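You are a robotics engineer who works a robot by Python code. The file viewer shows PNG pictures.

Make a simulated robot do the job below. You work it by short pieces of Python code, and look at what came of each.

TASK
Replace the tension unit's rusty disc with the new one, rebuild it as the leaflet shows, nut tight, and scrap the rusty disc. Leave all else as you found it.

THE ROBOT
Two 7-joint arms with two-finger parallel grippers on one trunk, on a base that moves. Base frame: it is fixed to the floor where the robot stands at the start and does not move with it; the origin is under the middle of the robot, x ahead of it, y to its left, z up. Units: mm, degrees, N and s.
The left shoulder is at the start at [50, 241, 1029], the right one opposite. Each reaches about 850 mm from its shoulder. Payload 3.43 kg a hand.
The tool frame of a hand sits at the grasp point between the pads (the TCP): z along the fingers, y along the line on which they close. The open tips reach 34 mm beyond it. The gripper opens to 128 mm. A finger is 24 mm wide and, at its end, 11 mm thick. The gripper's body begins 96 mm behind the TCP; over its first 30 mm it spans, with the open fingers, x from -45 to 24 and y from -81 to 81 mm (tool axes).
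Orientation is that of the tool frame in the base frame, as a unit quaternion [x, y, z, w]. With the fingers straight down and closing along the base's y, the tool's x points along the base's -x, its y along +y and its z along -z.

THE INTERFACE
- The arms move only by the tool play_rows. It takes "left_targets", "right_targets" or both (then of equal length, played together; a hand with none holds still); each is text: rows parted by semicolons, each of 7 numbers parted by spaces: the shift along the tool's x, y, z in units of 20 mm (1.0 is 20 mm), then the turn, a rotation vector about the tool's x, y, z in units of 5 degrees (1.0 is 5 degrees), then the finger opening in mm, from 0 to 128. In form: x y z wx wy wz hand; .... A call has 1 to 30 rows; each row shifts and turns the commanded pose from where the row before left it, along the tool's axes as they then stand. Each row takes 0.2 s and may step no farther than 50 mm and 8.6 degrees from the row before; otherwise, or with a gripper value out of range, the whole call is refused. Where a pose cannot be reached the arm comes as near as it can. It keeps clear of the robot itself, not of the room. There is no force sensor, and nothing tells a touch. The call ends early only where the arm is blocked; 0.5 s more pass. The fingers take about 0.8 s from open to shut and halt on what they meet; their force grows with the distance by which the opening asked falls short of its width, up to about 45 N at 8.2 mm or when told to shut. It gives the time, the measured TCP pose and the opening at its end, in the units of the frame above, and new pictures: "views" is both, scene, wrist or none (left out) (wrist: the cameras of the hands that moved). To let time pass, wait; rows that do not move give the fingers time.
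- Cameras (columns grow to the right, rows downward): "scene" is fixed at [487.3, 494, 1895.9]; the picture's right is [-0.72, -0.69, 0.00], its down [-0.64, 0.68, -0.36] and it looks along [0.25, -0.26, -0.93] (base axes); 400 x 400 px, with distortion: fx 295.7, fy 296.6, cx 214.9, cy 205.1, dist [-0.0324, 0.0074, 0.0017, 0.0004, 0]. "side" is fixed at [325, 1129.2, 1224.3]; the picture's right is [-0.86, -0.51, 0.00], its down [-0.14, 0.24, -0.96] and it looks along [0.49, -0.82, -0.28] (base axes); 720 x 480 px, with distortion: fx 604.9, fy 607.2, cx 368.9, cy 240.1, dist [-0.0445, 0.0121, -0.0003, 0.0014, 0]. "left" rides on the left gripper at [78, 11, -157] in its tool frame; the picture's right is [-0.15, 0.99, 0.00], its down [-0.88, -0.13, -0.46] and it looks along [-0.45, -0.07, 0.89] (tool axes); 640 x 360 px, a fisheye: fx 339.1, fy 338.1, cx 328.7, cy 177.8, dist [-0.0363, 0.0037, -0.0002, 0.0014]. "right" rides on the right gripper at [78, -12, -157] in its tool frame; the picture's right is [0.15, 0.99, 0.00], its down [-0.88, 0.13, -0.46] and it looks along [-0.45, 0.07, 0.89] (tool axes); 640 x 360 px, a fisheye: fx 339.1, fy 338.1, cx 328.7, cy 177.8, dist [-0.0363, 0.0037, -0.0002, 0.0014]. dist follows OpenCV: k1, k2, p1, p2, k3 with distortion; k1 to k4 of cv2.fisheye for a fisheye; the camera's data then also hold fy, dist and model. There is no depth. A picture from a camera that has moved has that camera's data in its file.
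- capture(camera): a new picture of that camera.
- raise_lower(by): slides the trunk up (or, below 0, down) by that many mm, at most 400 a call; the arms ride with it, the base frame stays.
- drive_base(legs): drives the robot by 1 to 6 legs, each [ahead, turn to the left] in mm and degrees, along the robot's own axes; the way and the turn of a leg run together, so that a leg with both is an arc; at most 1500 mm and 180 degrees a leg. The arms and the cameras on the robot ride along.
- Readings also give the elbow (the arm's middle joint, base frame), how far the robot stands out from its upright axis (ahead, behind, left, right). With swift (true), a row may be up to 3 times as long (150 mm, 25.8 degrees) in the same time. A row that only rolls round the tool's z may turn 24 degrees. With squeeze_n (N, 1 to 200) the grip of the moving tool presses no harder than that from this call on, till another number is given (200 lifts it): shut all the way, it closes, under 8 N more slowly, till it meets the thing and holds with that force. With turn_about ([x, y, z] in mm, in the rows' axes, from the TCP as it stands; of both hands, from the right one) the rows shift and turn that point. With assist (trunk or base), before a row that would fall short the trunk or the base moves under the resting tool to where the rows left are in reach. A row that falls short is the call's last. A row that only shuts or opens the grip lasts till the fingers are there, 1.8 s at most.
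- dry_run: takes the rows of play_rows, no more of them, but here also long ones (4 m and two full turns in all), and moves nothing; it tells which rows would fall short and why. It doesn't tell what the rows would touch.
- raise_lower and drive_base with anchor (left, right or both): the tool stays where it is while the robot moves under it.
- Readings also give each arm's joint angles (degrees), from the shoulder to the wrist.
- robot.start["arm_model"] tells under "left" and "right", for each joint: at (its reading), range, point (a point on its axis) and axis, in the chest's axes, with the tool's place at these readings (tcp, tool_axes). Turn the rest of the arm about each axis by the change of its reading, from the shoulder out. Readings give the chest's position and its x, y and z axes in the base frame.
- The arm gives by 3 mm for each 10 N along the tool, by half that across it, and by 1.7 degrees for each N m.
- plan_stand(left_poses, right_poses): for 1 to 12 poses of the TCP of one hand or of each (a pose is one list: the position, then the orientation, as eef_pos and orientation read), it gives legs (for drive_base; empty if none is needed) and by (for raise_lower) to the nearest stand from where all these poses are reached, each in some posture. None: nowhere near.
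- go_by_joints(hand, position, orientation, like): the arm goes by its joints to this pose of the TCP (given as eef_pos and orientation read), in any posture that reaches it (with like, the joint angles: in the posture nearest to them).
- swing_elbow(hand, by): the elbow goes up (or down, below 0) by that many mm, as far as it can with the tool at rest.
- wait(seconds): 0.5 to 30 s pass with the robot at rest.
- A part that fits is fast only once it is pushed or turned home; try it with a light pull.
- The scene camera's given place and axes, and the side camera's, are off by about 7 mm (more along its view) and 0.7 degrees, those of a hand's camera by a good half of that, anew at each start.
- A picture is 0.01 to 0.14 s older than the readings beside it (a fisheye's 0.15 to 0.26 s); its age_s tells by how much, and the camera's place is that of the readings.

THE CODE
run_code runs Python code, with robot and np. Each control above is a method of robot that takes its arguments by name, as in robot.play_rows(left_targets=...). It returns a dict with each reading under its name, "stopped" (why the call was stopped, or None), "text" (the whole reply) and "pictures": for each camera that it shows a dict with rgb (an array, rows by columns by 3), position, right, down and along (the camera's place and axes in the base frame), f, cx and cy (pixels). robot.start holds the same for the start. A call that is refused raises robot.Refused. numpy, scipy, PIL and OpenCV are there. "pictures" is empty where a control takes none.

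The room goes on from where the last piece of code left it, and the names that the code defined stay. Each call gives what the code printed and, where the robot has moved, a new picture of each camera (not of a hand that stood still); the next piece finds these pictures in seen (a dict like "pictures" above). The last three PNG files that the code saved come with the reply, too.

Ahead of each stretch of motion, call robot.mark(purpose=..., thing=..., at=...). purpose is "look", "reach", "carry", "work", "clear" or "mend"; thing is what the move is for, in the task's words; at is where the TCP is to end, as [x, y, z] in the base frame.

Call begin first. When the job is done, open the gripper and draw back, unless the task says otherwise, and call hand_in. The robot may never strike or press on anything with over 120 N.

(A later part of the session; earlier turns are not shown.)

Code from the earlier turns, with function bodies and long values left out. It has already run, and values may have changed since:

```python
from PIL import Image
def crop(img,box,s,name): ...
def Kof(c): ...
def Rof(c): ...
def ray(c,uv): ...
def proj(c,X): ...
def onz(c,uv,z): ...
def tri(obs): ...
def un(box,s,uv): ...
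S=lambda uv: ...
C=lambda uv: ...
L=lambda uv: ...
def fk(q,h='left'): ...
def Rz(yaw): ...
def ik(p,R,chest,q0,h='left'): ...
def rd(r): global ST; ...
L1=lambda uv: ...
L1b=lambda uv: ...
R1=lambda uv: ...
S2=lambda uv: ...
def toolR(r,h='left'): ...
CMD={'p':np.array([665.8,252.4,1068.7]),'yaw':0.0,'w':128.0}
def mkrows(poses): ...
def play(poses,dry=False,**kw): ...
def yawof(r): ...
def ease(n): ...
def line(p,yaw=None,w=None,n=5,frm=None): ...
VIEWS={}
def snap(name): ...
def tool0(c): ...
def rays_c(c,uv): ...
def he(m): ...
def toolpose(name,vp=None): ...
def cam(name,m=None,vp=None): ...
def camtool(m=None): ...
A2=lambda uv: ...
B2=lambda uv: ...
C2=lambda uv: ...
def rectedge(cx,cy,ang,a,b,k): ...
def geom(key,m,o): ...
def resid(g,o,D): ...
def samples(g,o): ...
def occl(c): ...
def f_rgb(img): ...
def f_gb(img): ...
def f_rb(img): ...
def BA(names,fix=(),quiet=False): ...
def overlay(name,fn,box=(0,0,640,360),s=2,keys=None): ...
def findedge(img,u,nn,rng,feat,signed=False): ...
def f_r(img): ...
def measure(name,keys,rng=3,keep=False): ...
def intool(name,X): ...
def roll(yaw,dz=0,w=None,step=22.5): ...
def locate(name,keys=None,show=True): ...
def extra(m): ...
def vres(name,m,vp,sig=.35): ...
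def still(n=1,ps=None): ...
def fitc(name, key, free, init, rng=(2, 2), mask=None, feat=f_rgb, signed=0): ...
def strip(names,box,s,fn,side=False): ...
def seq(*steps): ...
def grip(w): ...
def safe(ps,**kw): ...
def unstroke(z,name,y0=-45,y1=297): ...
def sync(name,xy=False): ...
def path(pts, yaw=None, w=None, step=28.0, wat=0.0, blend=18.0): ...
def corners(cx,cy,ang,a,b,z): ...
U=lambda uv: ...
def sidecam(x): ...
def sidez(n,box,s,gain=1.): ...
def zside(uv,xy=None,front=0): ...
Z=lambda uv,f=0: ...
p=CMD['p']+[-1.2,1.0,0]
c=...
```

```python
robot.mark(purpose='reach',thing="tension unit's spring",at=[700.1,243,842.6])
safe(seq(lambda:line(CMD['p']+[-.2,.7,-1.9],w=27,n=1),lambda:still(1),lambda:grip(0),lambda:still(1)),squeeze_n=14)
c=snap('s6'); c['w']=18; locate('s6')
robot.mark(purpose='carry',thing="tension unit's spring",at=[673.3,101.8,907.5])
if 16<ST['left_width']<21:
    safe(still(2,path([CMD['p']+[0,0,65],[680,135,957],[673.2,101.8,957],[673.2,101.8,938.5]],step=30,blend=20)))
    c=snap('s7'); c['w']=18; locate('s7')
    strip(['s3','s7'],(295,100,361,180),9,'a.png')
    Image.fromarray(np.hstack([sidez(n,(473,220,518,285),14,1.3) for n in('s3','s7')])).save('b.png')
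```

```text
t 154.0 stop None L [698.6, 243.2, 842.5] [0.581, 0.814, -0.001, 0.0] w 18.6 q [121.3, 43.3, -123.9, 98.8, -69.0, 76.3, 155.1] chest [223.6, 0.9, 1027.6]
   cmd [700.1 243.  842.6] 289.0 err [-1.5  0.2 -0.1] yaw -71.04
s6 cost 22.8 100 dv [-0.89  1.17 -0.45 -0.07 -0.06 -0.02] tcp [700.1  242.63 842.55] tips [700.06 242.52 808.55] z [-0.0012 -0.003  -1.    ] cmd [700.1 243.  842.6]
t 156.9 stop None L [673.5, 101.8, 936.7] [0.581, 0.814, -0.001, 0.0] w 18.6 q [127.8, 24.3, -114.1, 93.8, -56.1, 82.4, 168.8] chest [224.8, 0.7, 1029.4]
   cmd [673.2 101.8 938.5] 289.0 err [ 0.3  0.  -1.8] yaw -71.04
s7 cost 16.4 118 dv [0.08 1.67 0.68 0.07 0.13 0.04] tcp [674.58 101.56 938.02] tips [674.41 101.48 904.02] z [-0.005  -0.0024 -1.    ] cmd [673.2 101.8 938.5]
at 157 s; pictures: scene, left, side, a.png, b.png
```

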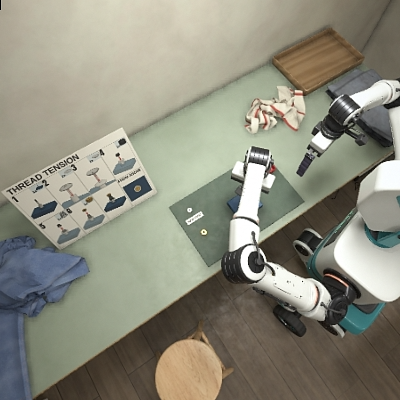

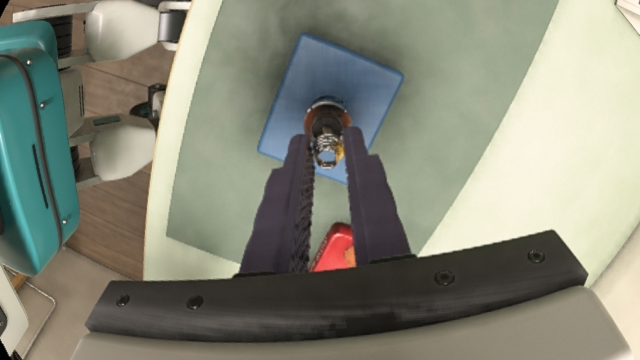

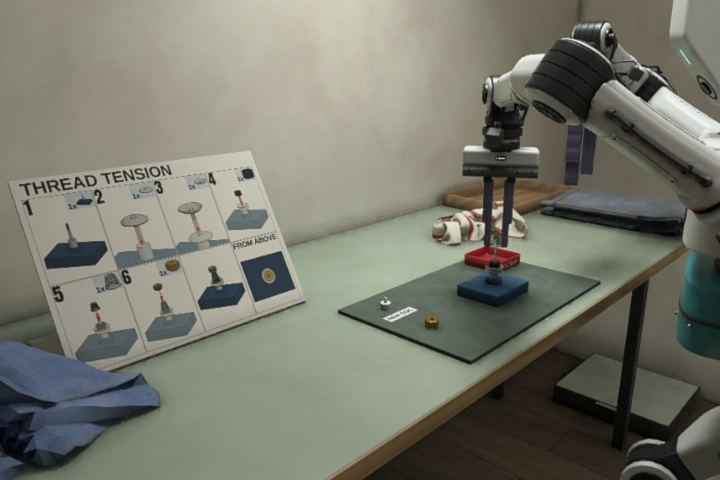

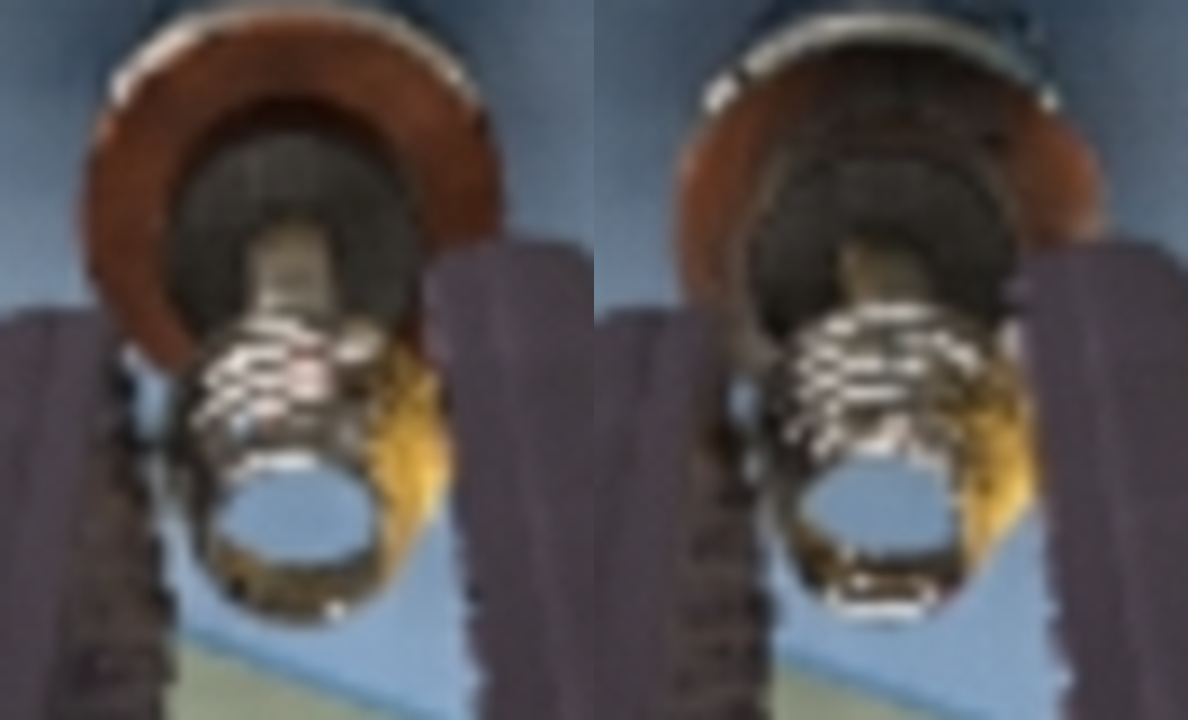

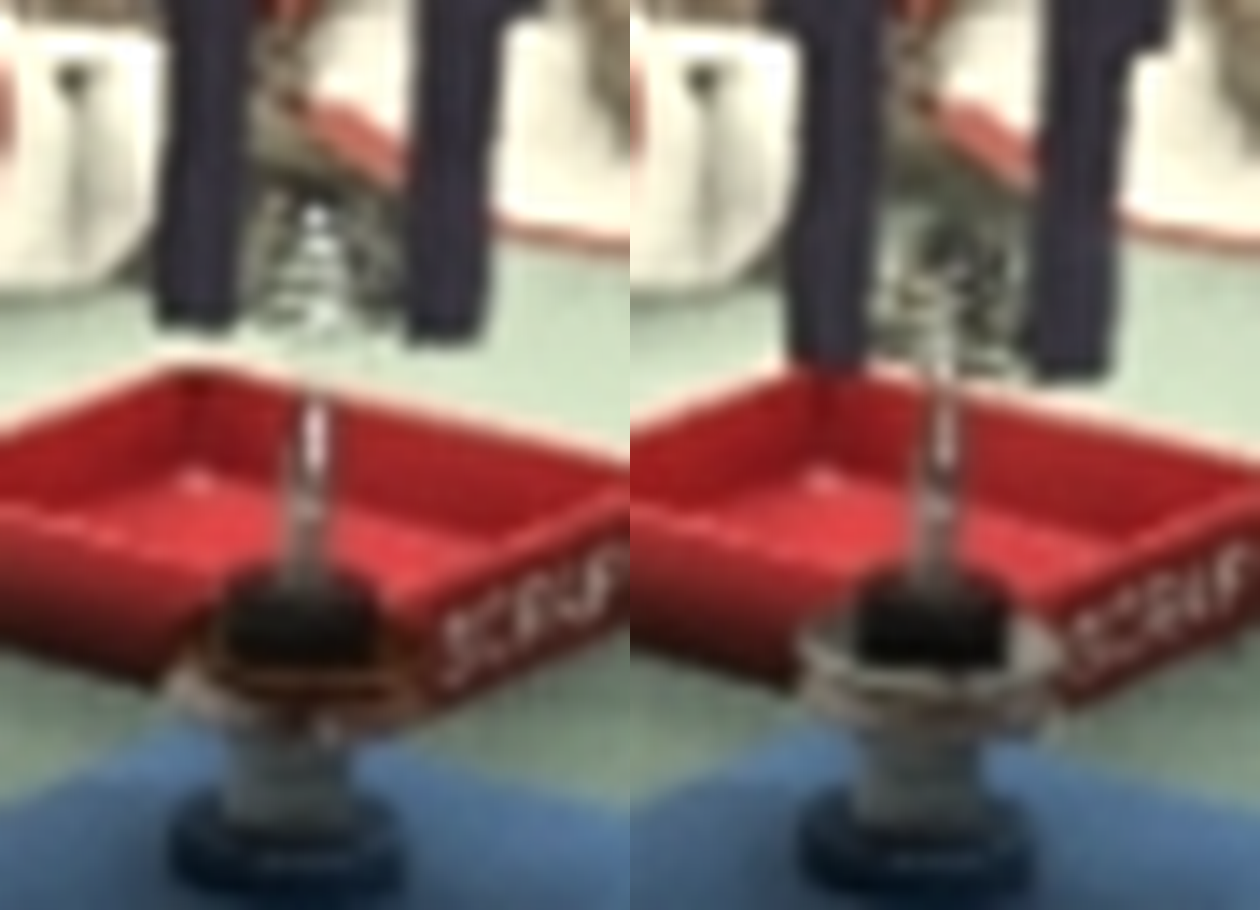

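```python
safe(still(2,line([673.0,102.1,907.7],n=6)))
c=snap('s8'); c['w']=18; locate('s8')
strip(['s2','s8'],(290,95,366,185),8,'a.png')
Image.fromarray(np.hstack([sidez(n,(473,235,518,290),14,1.3) for n in('s2','s8')])).save('b.png')
for n in('s4','s5','s6'):
    print(n,fitc(n,'',[0,1,3],(711.3,290.9,819.8,10.4),rng=(4,2,2),feat=f_r,signed=-1))
```

```text
t 158.6 stop None L [671.3, 102.1, 907.7] [0.581, 0.814, -0.001, 0.0] w 18.6 q [126.6, 24.2, -116.9, 96.2, -57.5, 78.1, 169.4] chest [224.2, -1.5, 1029.9]
   cmd [673.  102.1 907.7] 289.0 err [-1.7  0.   0. ] yaw -71.04
s8 cost 20.0 111 dv [-0.17 -0.38  0.85  0.01  0.16  0.15] tcp [674.19 101.97 908.77] tips [674.05 101.91 874.77] z [-0.0041 -0.0016 -1.    ] cmd [673.  102.1 907.7]
s4 (array([711.19, 291.13, 819.8 ,  10.34]), 72, 0.14)
s5 (array([711.21, 291.11, 819.8 ,  10.32]), 72, 0.14)
s6 (array([711.26, 291.07, 819.8 ,  10.32]), 72, 0.19)
at 159 s; pictures: scene, left, side, a.png, b.png
```

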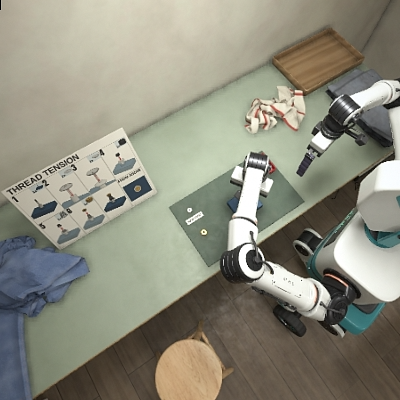

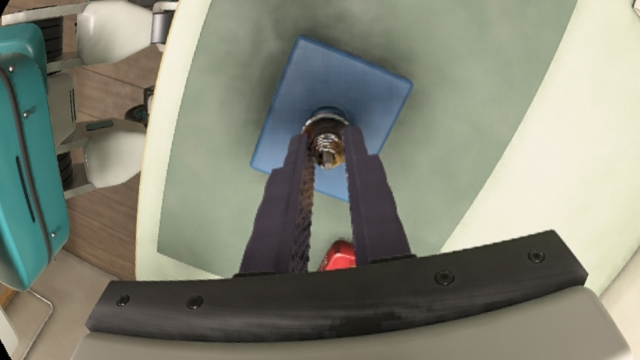

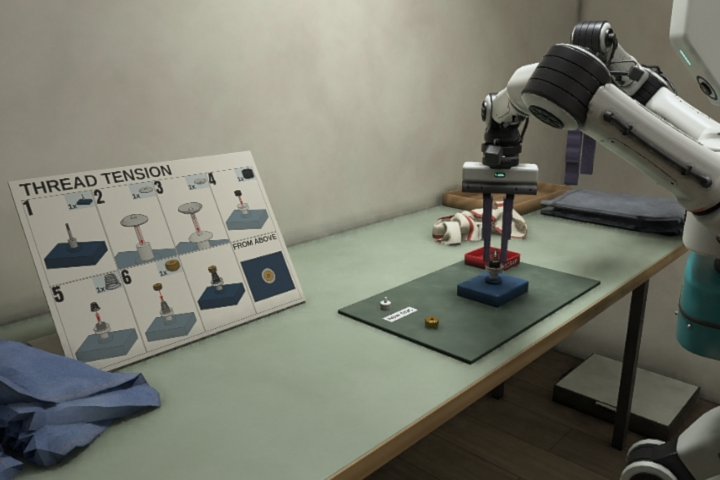

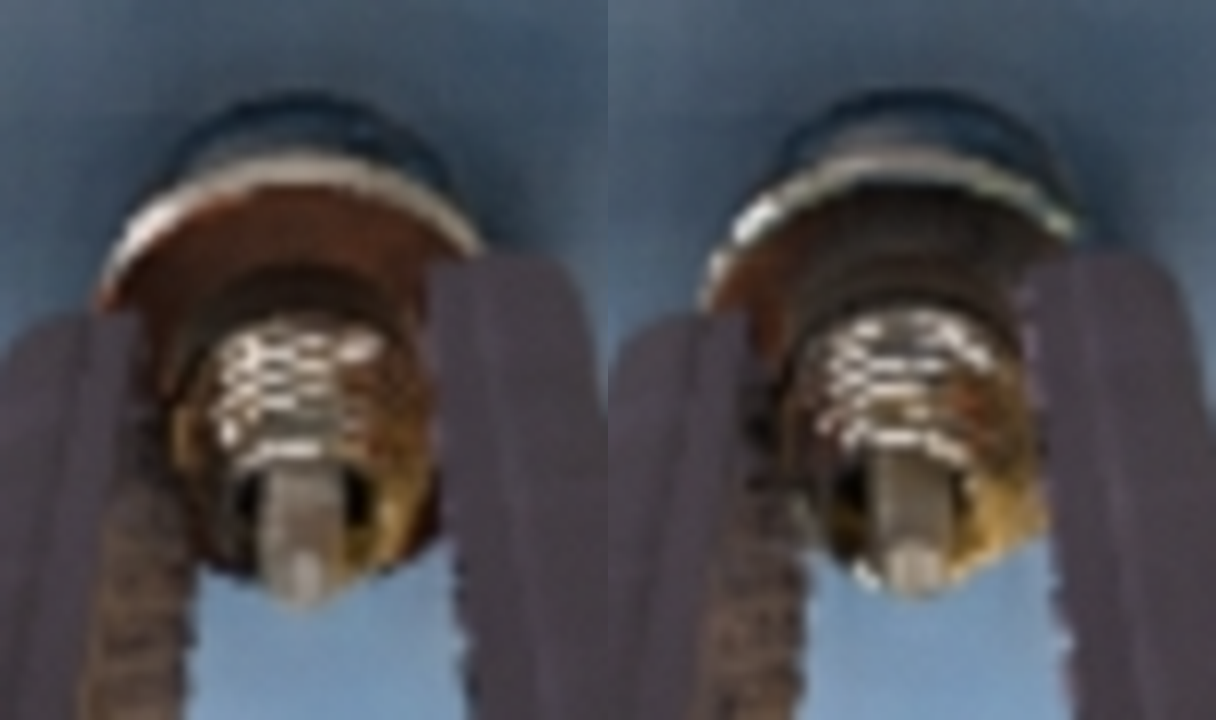

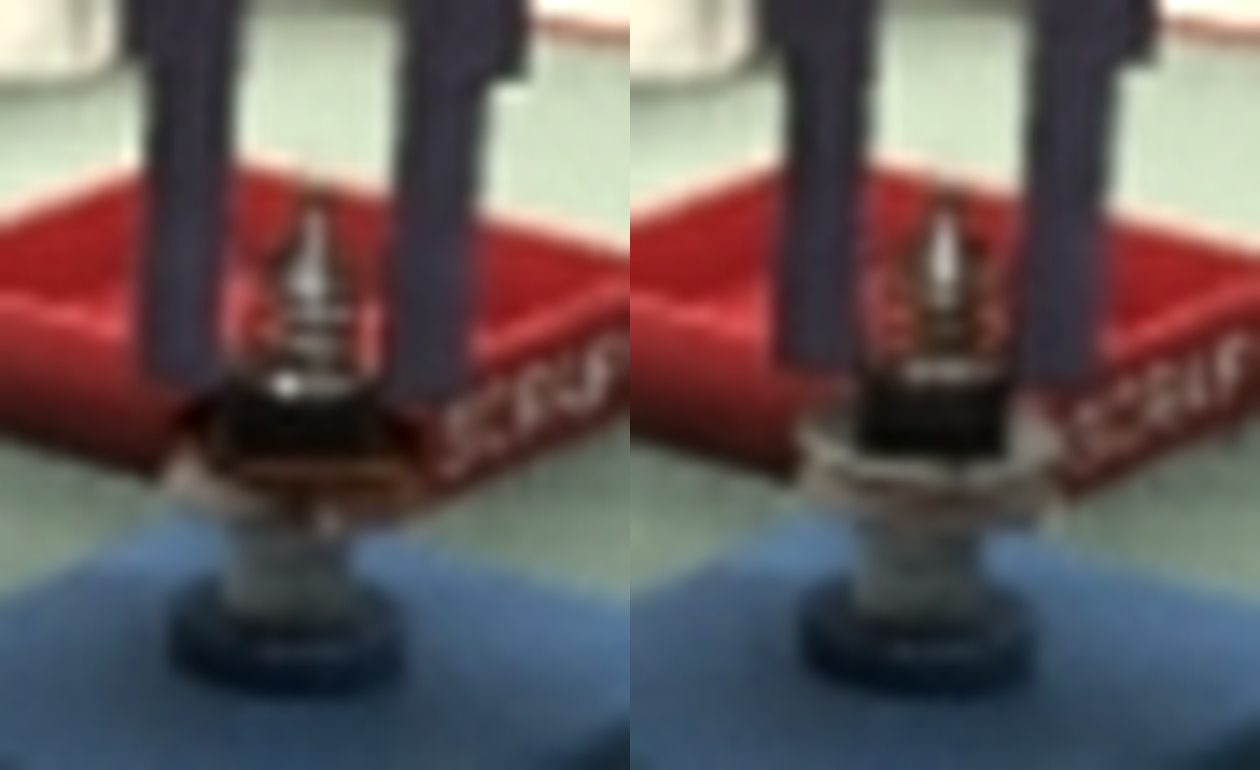

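```python
safe(seq(lambda:line(CMD['p']+[0,0,-1.7],n=1),lambda:still(1)))
robot.mark(purpose='clear',thing="tension unit's spring",at=[673,102,950])
safe(seq(lambda:grip(34)))
robot.mark(purpose='reach',thing="tension unit's nut",at=[710.6,291.3,845])
safe(still(2,path([[673,102.1,957],[710.6,291.3,915],[710.6,291.3,845]],yaw=268,w=36,step=34,blend=12)))
c=snap('n3'); locate('n3')
f=fitc('n3','',[0,1,3],(711.2,291.1,819.8,10.4),rng=(4,2,2),feat=f_r,signed=-1); print(f,intool('n3',f[0][:3]))
crop(c['rgb'],(278,105,378,195),9,'a.png')
Image.fromarray(np.hstack([sidez(n,(473,240,518,290),14,1.3) for n in('n2','n3')])).save('b.png')
```

```text
t 159.1 stop None L [672.7, 101.4, 906.0] [0.581, 0.814, -0.002, 0.002] w 18.6 q [126.5, 24.4, -117.0, 96.5, -57.7, 77.8, 169.6] chest [224.3, -1.6, 1030.0]
   cmd [673.  102.1 906. ] 289.0 err [-0.3 -0.7  0. ] yaw -71.04
t 159.9 stop None L [672.4, 101.6, 905.8] [0.581, 0.814, -0.002, 0.002] w 33.6 q [126.5, 24.4, -117.0, 96.6, -57.7, 77.8, 169.6] chest [224.2, -1.5, 1029.9]
   cmd [673.  102.1 906. ] 289.0 err [-0.6 -0.5 -0.2] yaw -71.04
t 163.4 stop None L [710.9, 292.2, 843.4] [0.718, 0.696, -0.001, 0.0] w 35.9 q [120.1, 48.9, -122.6, 95.1, -71.3, 79.9, 127.2] chest [224.8, -0.8, 1027.8]
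   cmd [710.6 291.3 845. ] 268.0 err [ 0.3  0.9 -1.6] yaw -91.78
n3 cost 7.6 59 dv [-0.58 -0.06  0.75 -0.03  0.09  0.07] tcp [710.81 292.54 844.57] tips [710.67 292.53 810.57] z [-3.9e-03 -4.0e-04 -1.0e+00] cmd [710.6 291.3 845. ]
(array([711.06, 291.32, 819.8 ,  10.29]), 72, 0.11) [-1.2   0.39 24.77]
at 163 s; pictures: scene, left, side, a.png, b.png
```

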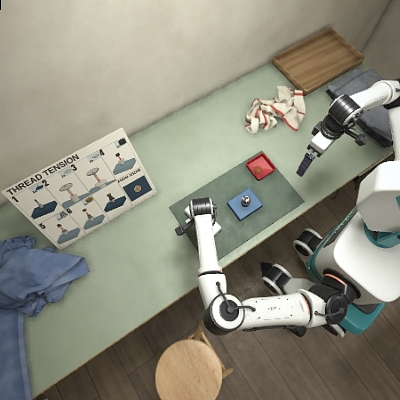

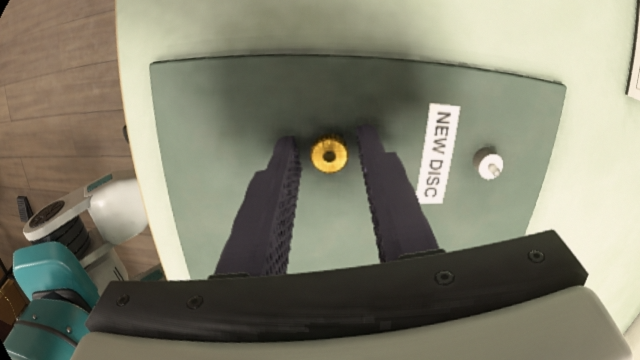

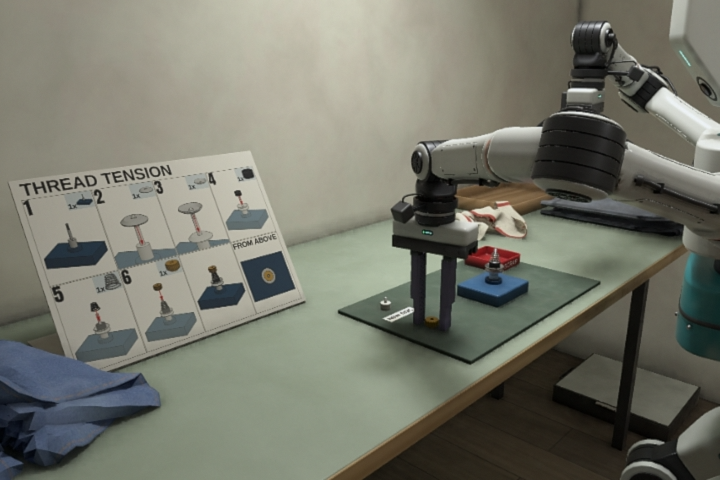

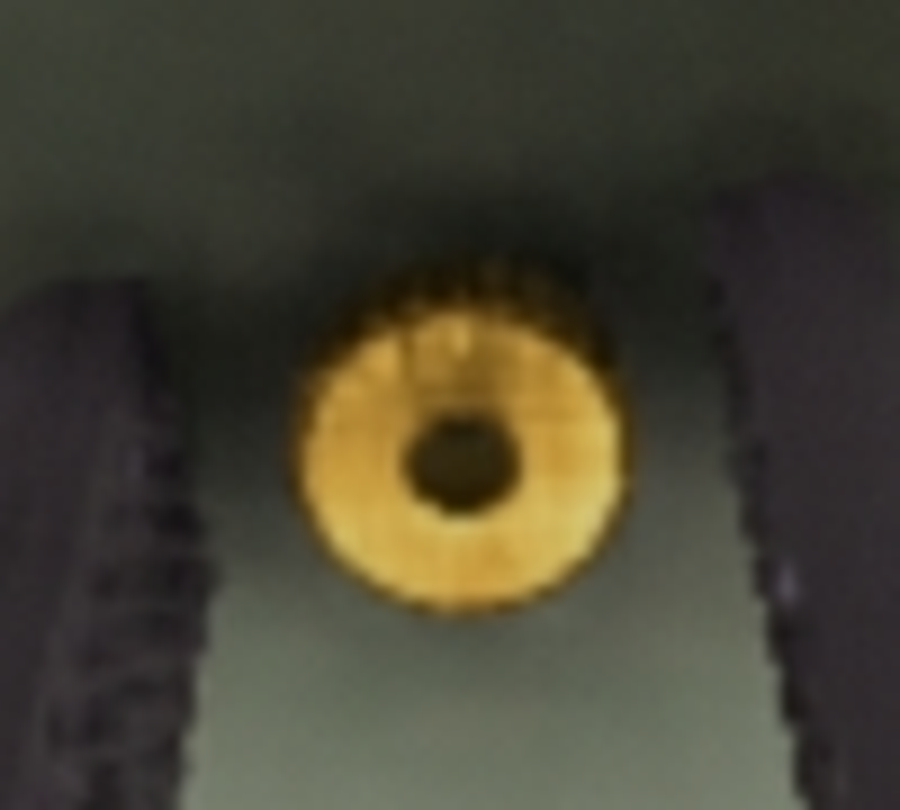

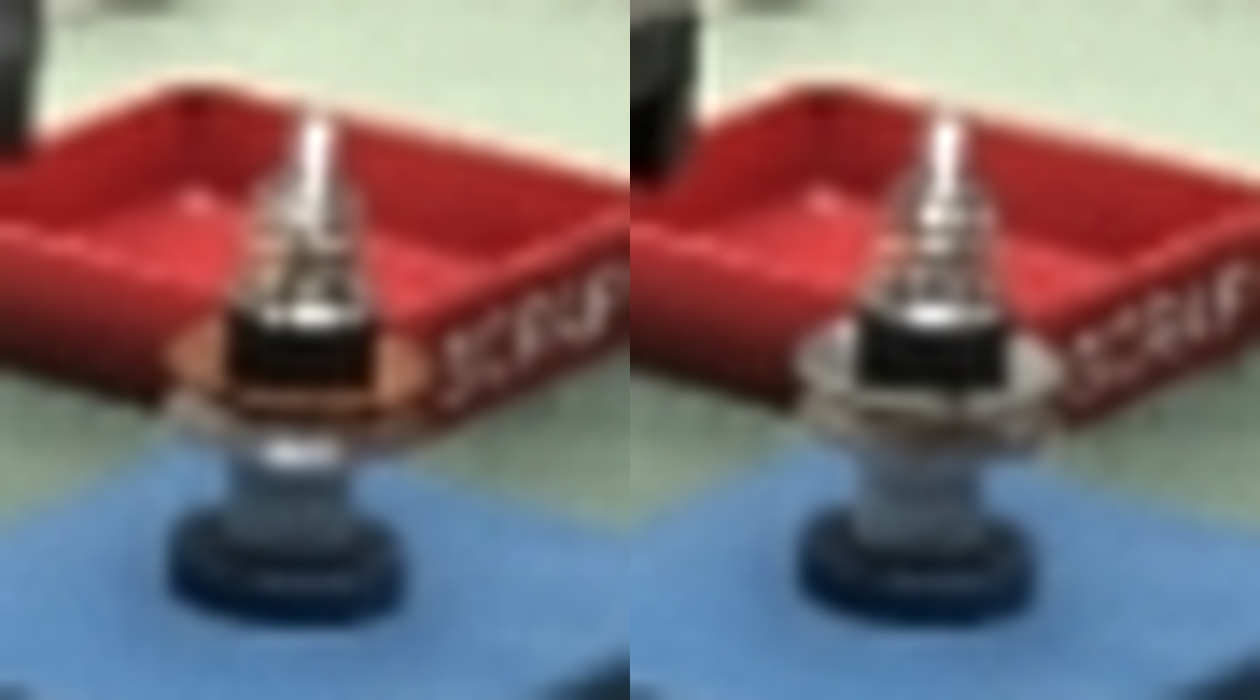

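```python
robot.mark(purpose='reach',thing="tension unit's nut",at=[711,290,845.3])
safe(seq(lambda:line(CMD['p']+[.35,-1.3,.4],w=29,n=1),lambda:still(1),lambda:grip(0),lambda:still(1)),squeeze_n=200)
c=snap('n4'); c['w']=20; locate('n4')
f=fitc('n4','',[0,1,3],(711.2,291.1,819.8,10.4),rng=(3,2,2),feat=f_r,signed=-1); NT=intool('n4',f[0][:3]); print(f,NT)
robot.mark(purpose='carry',thing="tension unit's nut",at=[673.3,101.7,932])
if 19<ST['left_width']<23:
    safe(still(2,path([CMD['p']+[0,0,65],[680,135,958],[673.2,101.8,958],[673.2,101.8,939.5]],yaw=289,step=32,blend=20)))
    c=snap('n5'); c['w']=20; locate('n5')
    f=fitc('n5','',[0,1,3],(674,101.6,toolpose('n5')[0][2]-NT[2],10.4),rng=(3,2,2),feat=f_r,signed=-1); print(f,intool('n5',f[0][:3]))
    strip(['n4','n5'],(295,100,361,180),9,'a.png')
    Image.fromarray(sidez('n5',(473,220,518,285),14,1.3)).save('b.png')
```

```text
t 164.5 stop None L [710.2, 289.7, 845.8] [0.718, 0.696, -0.001, 0.0] w 20.3 q [120.0, 48.5, -122.4, 94.9, -71.1, 80.0, 127.4] chest [224.8, -0.8, 1027.8]
   cmd [710.95 290.   845.4 ] 268.0 err [-0.8 -0.3  0.4] yaw -91.78
n4 cost 7.3 66 dv [ 1.12  1.13 -0.24  0.07 -0.03  0.14] tcp [711.46 290.18 845.77] tips [711.36 290.19 811.77] z [-3.e-03  4.e-04 -1.e+00] cmd [710.95 290.   845.4 ]
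(array([711.21, 290.85, 819.8 ,  10.18]), 72, 0.16) [ 0.66 -0.19 25.97]
t 167.6 stop None L [674.1, 102.2, 939.7] [0.583, 0.813, 0.001, 0.002] w 20.3 q [128.8, 24.1, -114.9, 93.8, -55.6, 82.1, 168.3] chest [226.1, 0.9, 1028.8]
   cmd [673.2 101.8 939.5] 289.0 err [0.9 0.4 0.2] yaw -71.29
n5 cost 17.4 118 dv [0.71 0.76 0.26 0.01 0.16 0.11] tcp [674.99 102.29 939.67] tips [675.06 102.23 905.67] z [ 0.0021 -0.0017 -1.    ] cmd [673.2 101.8 939.5]
(array([674.63, 103.28, 913.7 ,   9.89]), 66, 0.41) [ 1.11 -0.06 25.97]
at 168 s; pictures: scene, left, side, a.png, b.png
```

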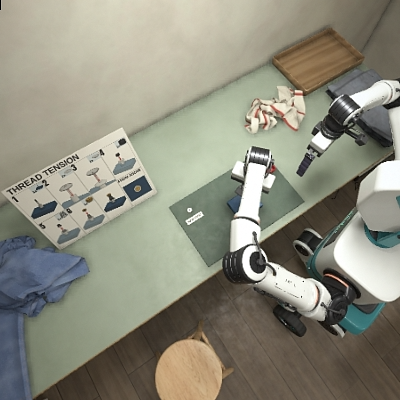

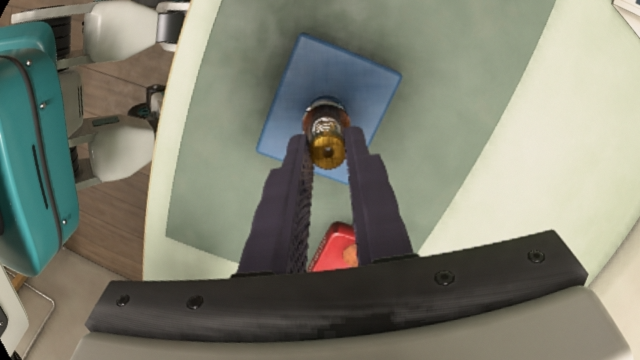

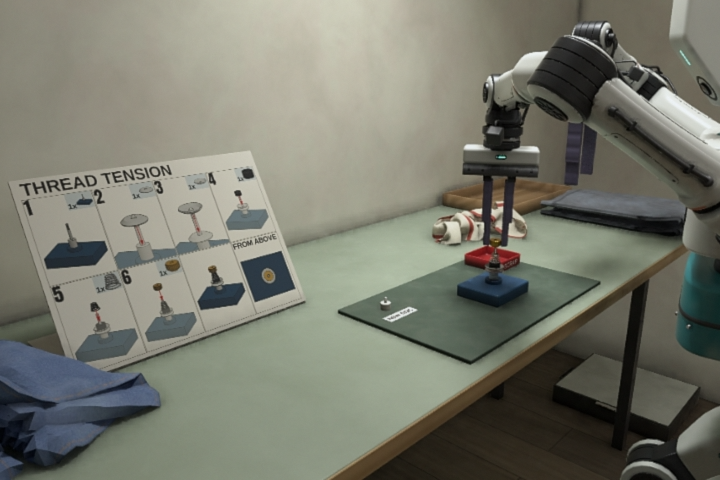

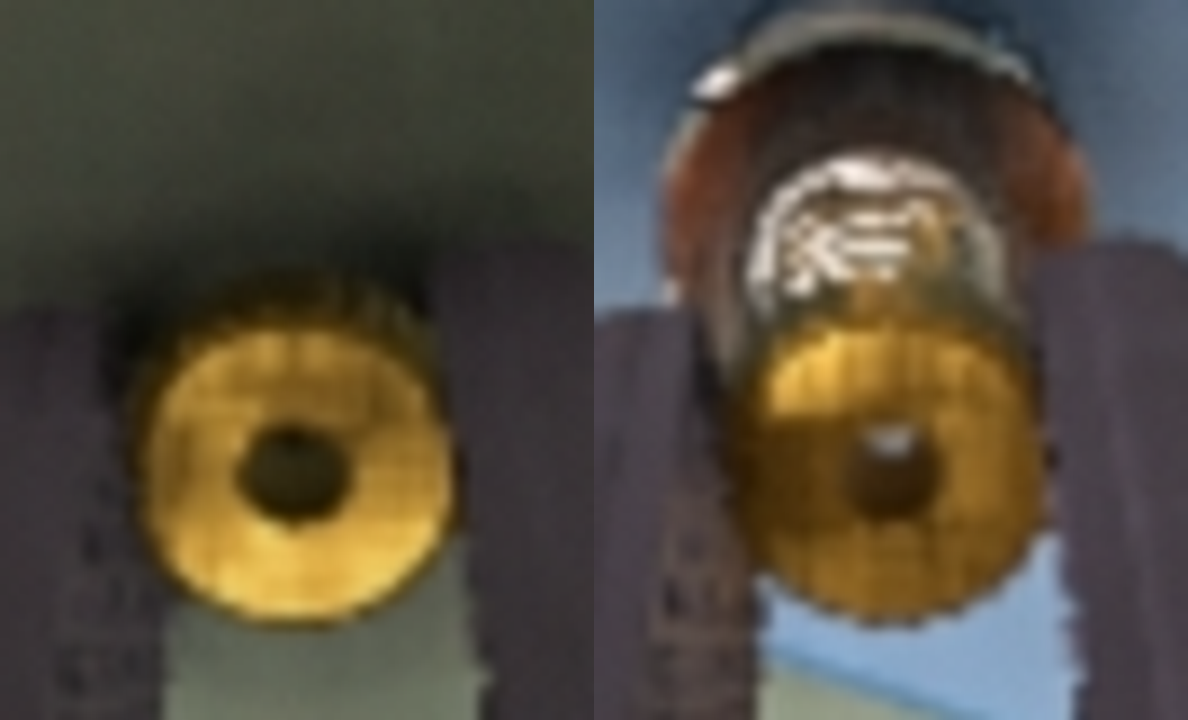

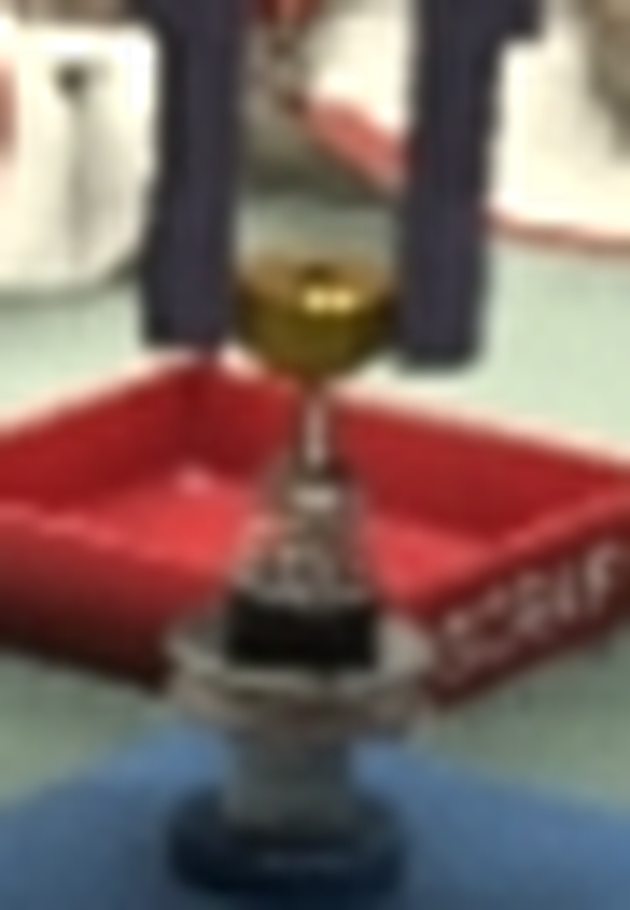

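```python
p=CMD['p']+[-.6,-1.1,0]
safe(still(2,[(p,289,0),(p+[0,0,-1.5],289,0),(p+[0,0,-4.5],289,0),(p+[0,0,-7.5],289,0)]))
c=snap('n6'); c['w']=20; locate('n6')
def nutat(n,NT): p,R=toolpose(n); return (p+R@NT).round(2)
print('nut top',nutat('n6',NT))
strip(['n5','n6'],(295,100,361,180),9,'a.png')
Image.fromarray(np.hstack([sidez(n,(478,228,513,285),12,1.3) for n in('v3','v11','n6')])).save('b.png')
```

```text
t 168.9 stop None L [673.4, 102.2, 930.4] [0.583, 0.813, 0.001, 0.004] w 20.3 q [128.2, 24.2, -115.2, 94.8, -56.2, 80.8, 168.9] chest [226.4, 0.7, 1028.7]
   cmd [672.6 100.7 932. ] 289 err [ 0.8  1.5 -1.6] yaw -71.29
n6 cost 18.2 118 dv [ 0.08 -0.11  0.36  0.06  0.13  0.16] tcp [674.49 100.51 930.92] tips [674.58 100.42 896.92] z [ 0.0026 -0.0025 -1.    ] cmd [672.6 100.7 932. ]
nut top [674.17 101.01 904.95]
at 169 s; pictures: scene, left, side, a.png, b.png
```

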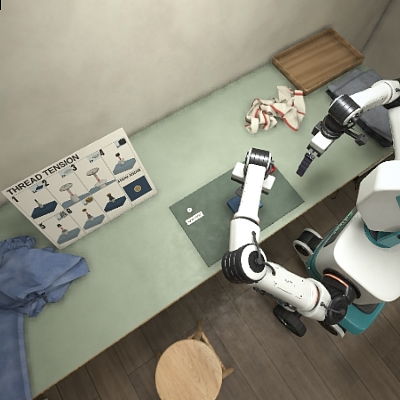

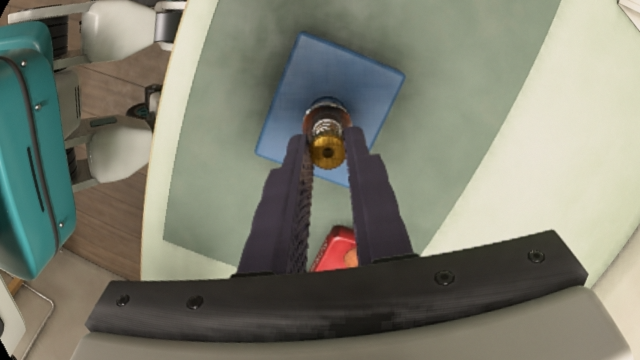

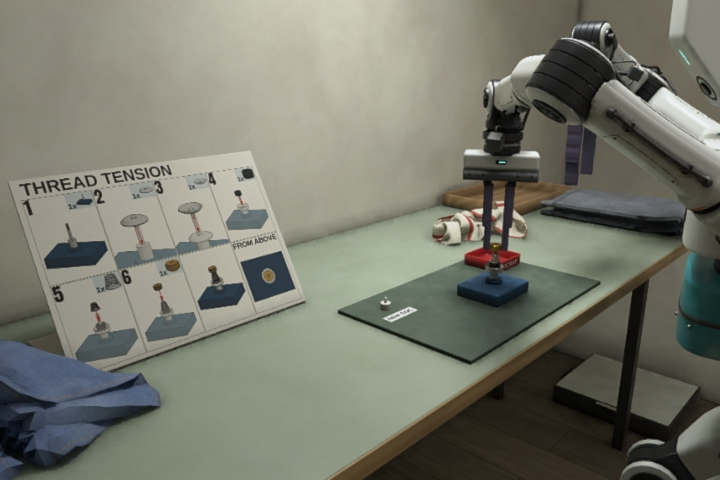

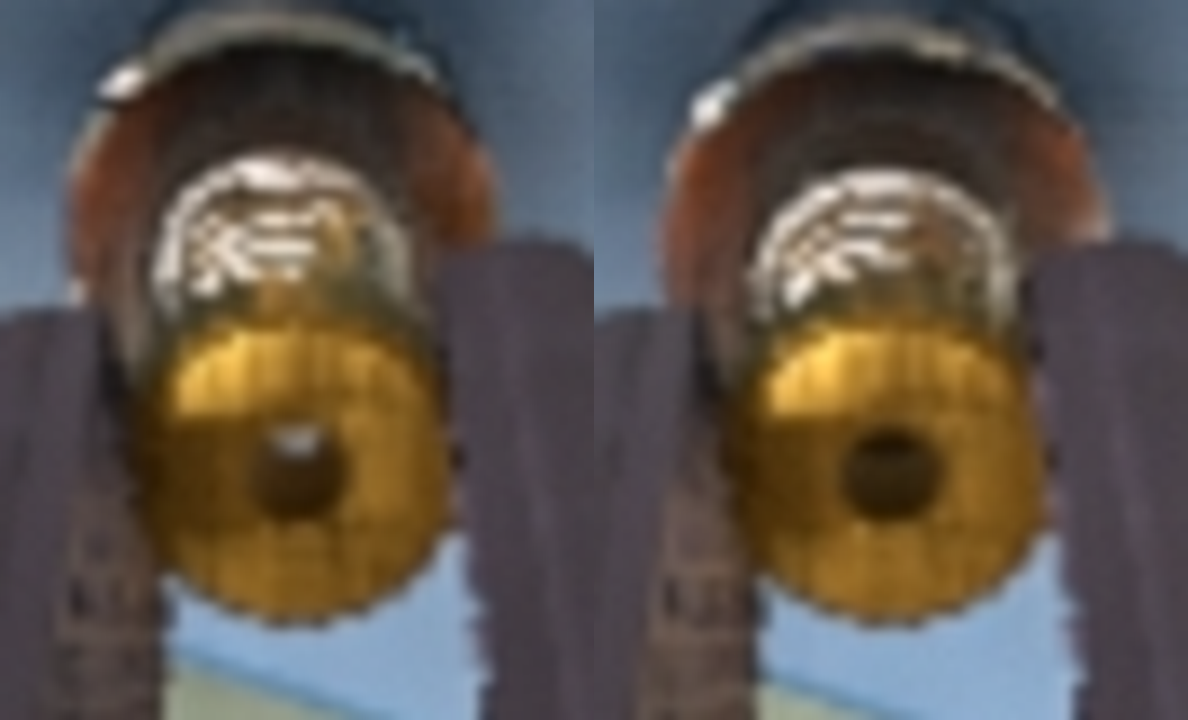

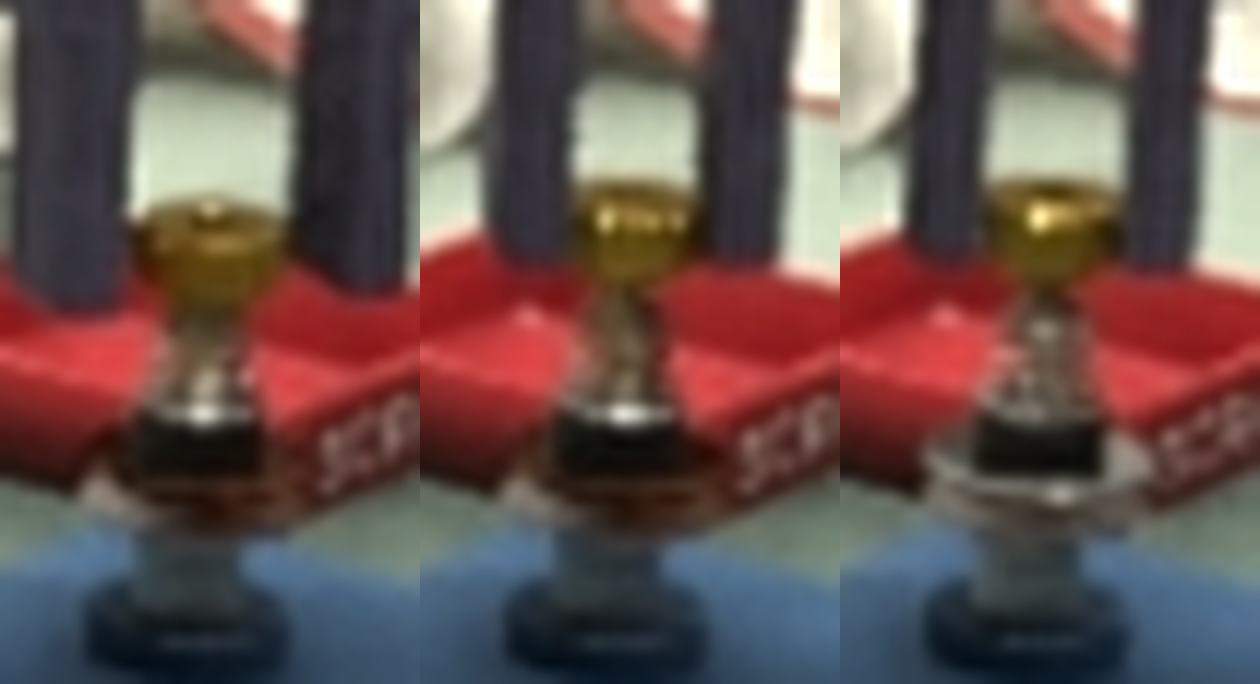

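```python
def screw(yaw,dz,off=(0,0),drift=(0,0),step=23.0):
    p0,y0=CMD['p'].copy(),CMD['yaw']; o=np.r_[off,0]; ax=p0+Rz(y0)@o; out=[]
    for p,y,w in roll(yaw,dz=dz,step=step):
        s=(y-y0)/(yaw-y0); q=ax-Rz(y)@o+np.r_[drift,0]*s; q[2]=p[2]; out.append((q,y,w))
    return out
def siderow(n):
    s=VIEWS[n]['side']['rgb'].astype(float); col=s[234:252,492:499,2].mean(1); top=col[:4].mean(); lo=col.min(); mid=(top+lo)/2
    i=np.argmax(col<mid); return round((245.1-(234+i-1+(col[i-1]-mid)/(col[i-1]-col[i])))*1.95,1)
print('start height',siderow('n6'),siderow('v3'),siderow('v2'))
robot.mark(purpose='work',thing="tension unit's nut",at=[673.5,101.5,929.5])
ps=seq(lambda:line(CMD['p']+[0,.4,-1.5],n=1),lambda:screw(-45,-1.2,off=(.66,-.19),drift=(.8,0)),lambda:still(2))
safe(ps)
c=snap('n7'); c['w']=20; locate('n7'); print('nut top',nutat('n7',NT),'side',siderow('n7'))
strip(['v4','n6','n7'],(298,100,358,180),8,'a.png')
Image.fromarray(np.hstack([sidez(n,(478,228,513,285),12,1.3) for n in('v3','n6','n7')])).save('b.png')
```

```text
start height 4.4 -0.2 21.6
t 173.0 stop None L [674.5, 100.3, 928.3] [0.384, 0.923, -0.002, 0.001] w 20.2 q [101.7, 27.6, -80.8, 94.7, -78.1, 103.2, -155.9] chest [224.9, -0.4, 1030.2]
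   cmd [673.61 101.33 929.3 ] -45.00000000000006 err [ 0.9 -1.  -1. ] yaw -45.18
n7 cost 10.0 184 dv [-2.11 -0.68  0.01 -0.08  0.06  0.24] tcp [674.71 100.78 929.64] tips [674.71 100.54 895.64] z [-0.     -0.0073 -1.    ] cmd [673.61 101.33 929.3 ]
nut top [674.11 100.93 903.67] side 3.2
at 173 s; pictures: scene, left, side, a.png, b.png
```

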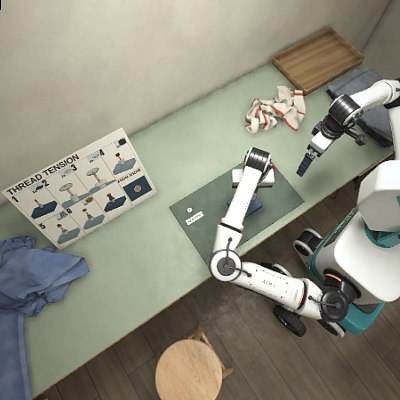

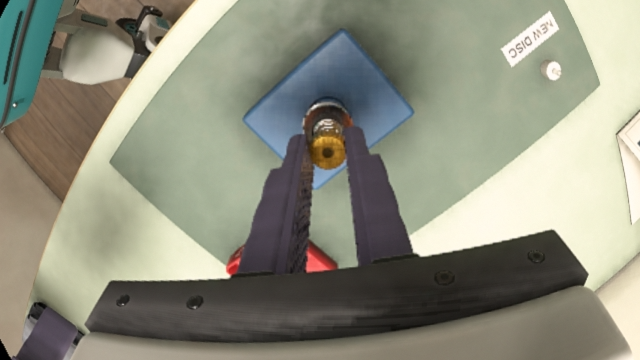

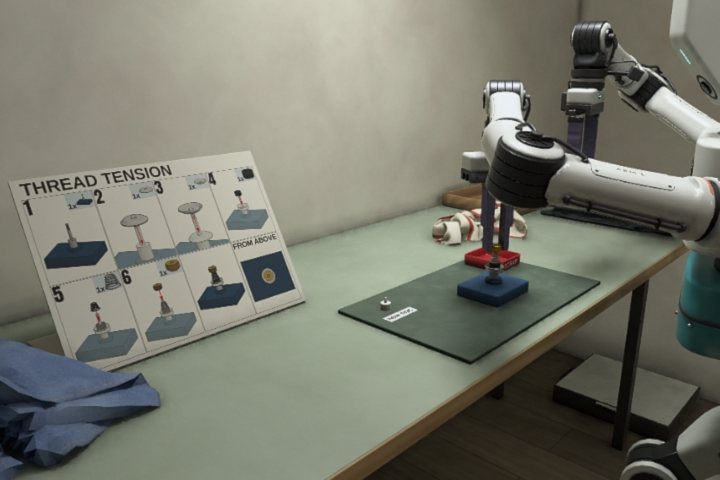

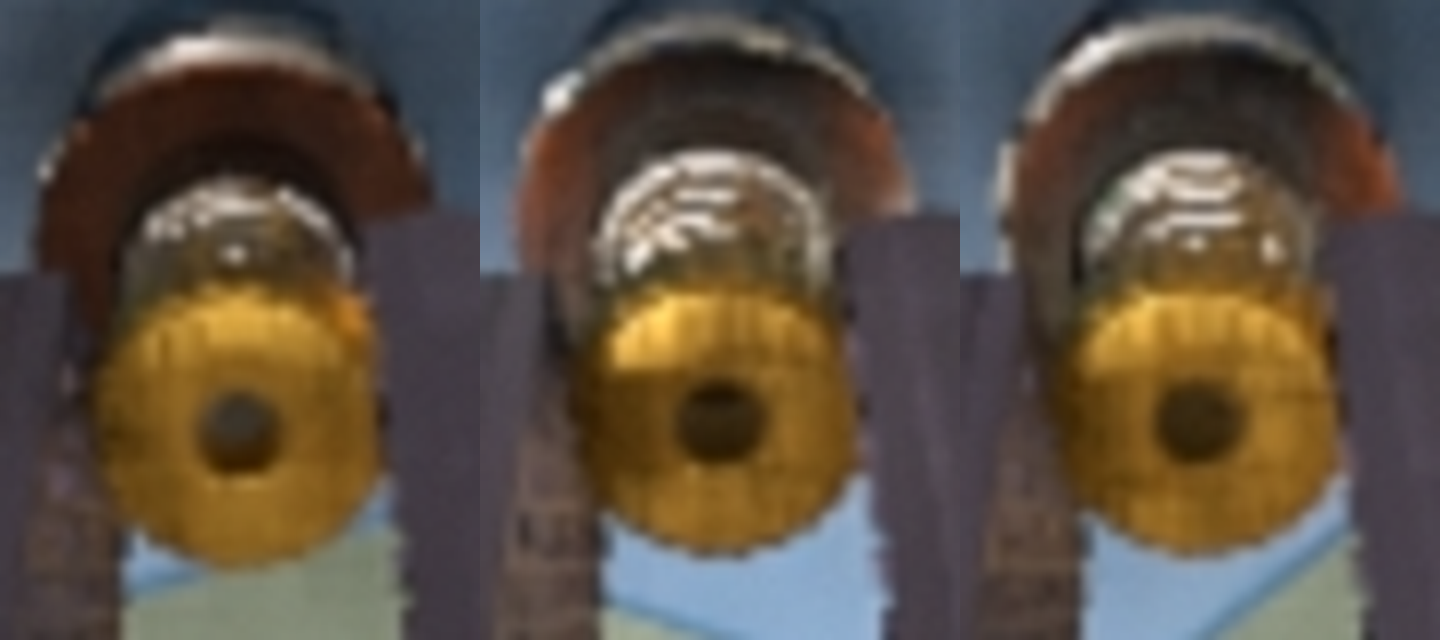

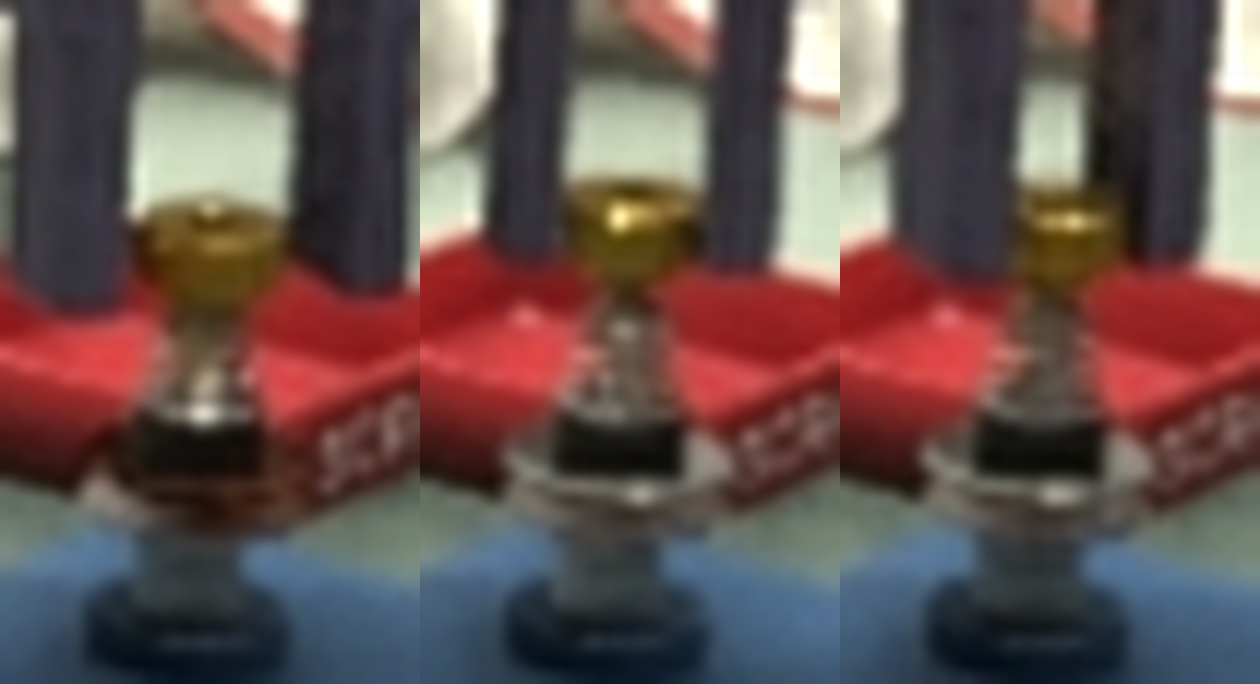

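```python
def windback(z,name,y=270,xy=(672.8,101.3)):
    def f():
        ps=roll(y,step=23.0); p0=CMD['p'].copy(); y0=CMD['yaw']; return [(p0+(np.r_[xy,z]-p0)*(yy-y0)/(y-y0),yy,w) for _,yy,w in ps]
    safe(seq(lambda:grip(32),f,lambda:still(2)))
    c=snap(name); locate(name); p,R=toolpose(name); t=p+28*R[:,2]; d=np.array([674.1,101.5])-t[:2]; print('off',d.round(2),'tips z',round(p[2]-34,1),'side',siderow(name)); return d
def closeturn(d,yaw,name,dz=-1.2):
    st=[lambda:line(CMD['p']+np.r_[d,0],w=27,n=1),lambda:still(1)] if np.linalg.norm(d)>.6 else []
    fr=(CMD['yaw']-yaw)/315
    safe(seq(*st,lambda:grip(0),lambda:still(1),lambda:screw(yaw,dz,drift=(.8*fr,0)),lambda:still(2)))
    c=snap(name); c['w']=20; locate(name); print('side',siderow(name))
robot.mark(purpose='work',thing="tension unit's nut",at=[673.6,101.3,927.5])
d=windback(928.7,'n8'); closeturn(d,-45,'n9')
strip(['n7','n8','n9'],(298,100,358,180),8,'a.png')
Image.fromarray(np.hstack([sidez(n,(478,228,513,285),12,1.3) for n in('v3','n8','n9')])).save('b.png')
```

```text
t 177.4 stop None L [672.0, 101.2, 928.8] [0.706, 0.708, 0.002, -0.001] w 32.3 q [125.2, 25.1, -111.5, 94.6, -58.9, 83.6, 151.9] chest [224.7, -0.2, 1029.1]
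   cmd [672.8 101.3 928.7] 270.00000000000006 err [-0.8 -0.1  0.1] yaw -89.84
n8 cost 11.2 104 dv [ 0.57 -1.23  1.1  -0.12  0.19  0.22] tcp [673.55 101.07 929.15] tips [673.41 101.16 895.15] z [-0.0044  0.0027 -1.    ] cmd [672.8 101.3 928.7]
off [0.67 0.35] tips z 895.1 side 3.0
t 182.6 stop None L [672.1, 102.1, 928.2] [0.384, 0.924, 0.0, -0.002] w 20.1 q [102.0, 27.4, -81.0, 94.3, -77.7, 103.6, -155.9] chest [225.2, 0.5, 1028.0]
   cmd [674.27 101.65 927.5 ] -45.00000000000006 err [-2.2  0.4  0.7] yaw -45.13
n9 cost 9.7 181 dv [-1.39 -0.87  0.31 -0.01  0.06  0.09] tcp [673.53 101.75 928.2 ] tips [673.39 101.72 894.2 ] z [-4.e-03 -8.e-04 -1.e+00] cmd [674.27 101.65 927.5 ]
side 2.4
at 183 s; pictures: scene, side, a.png, b.png
```

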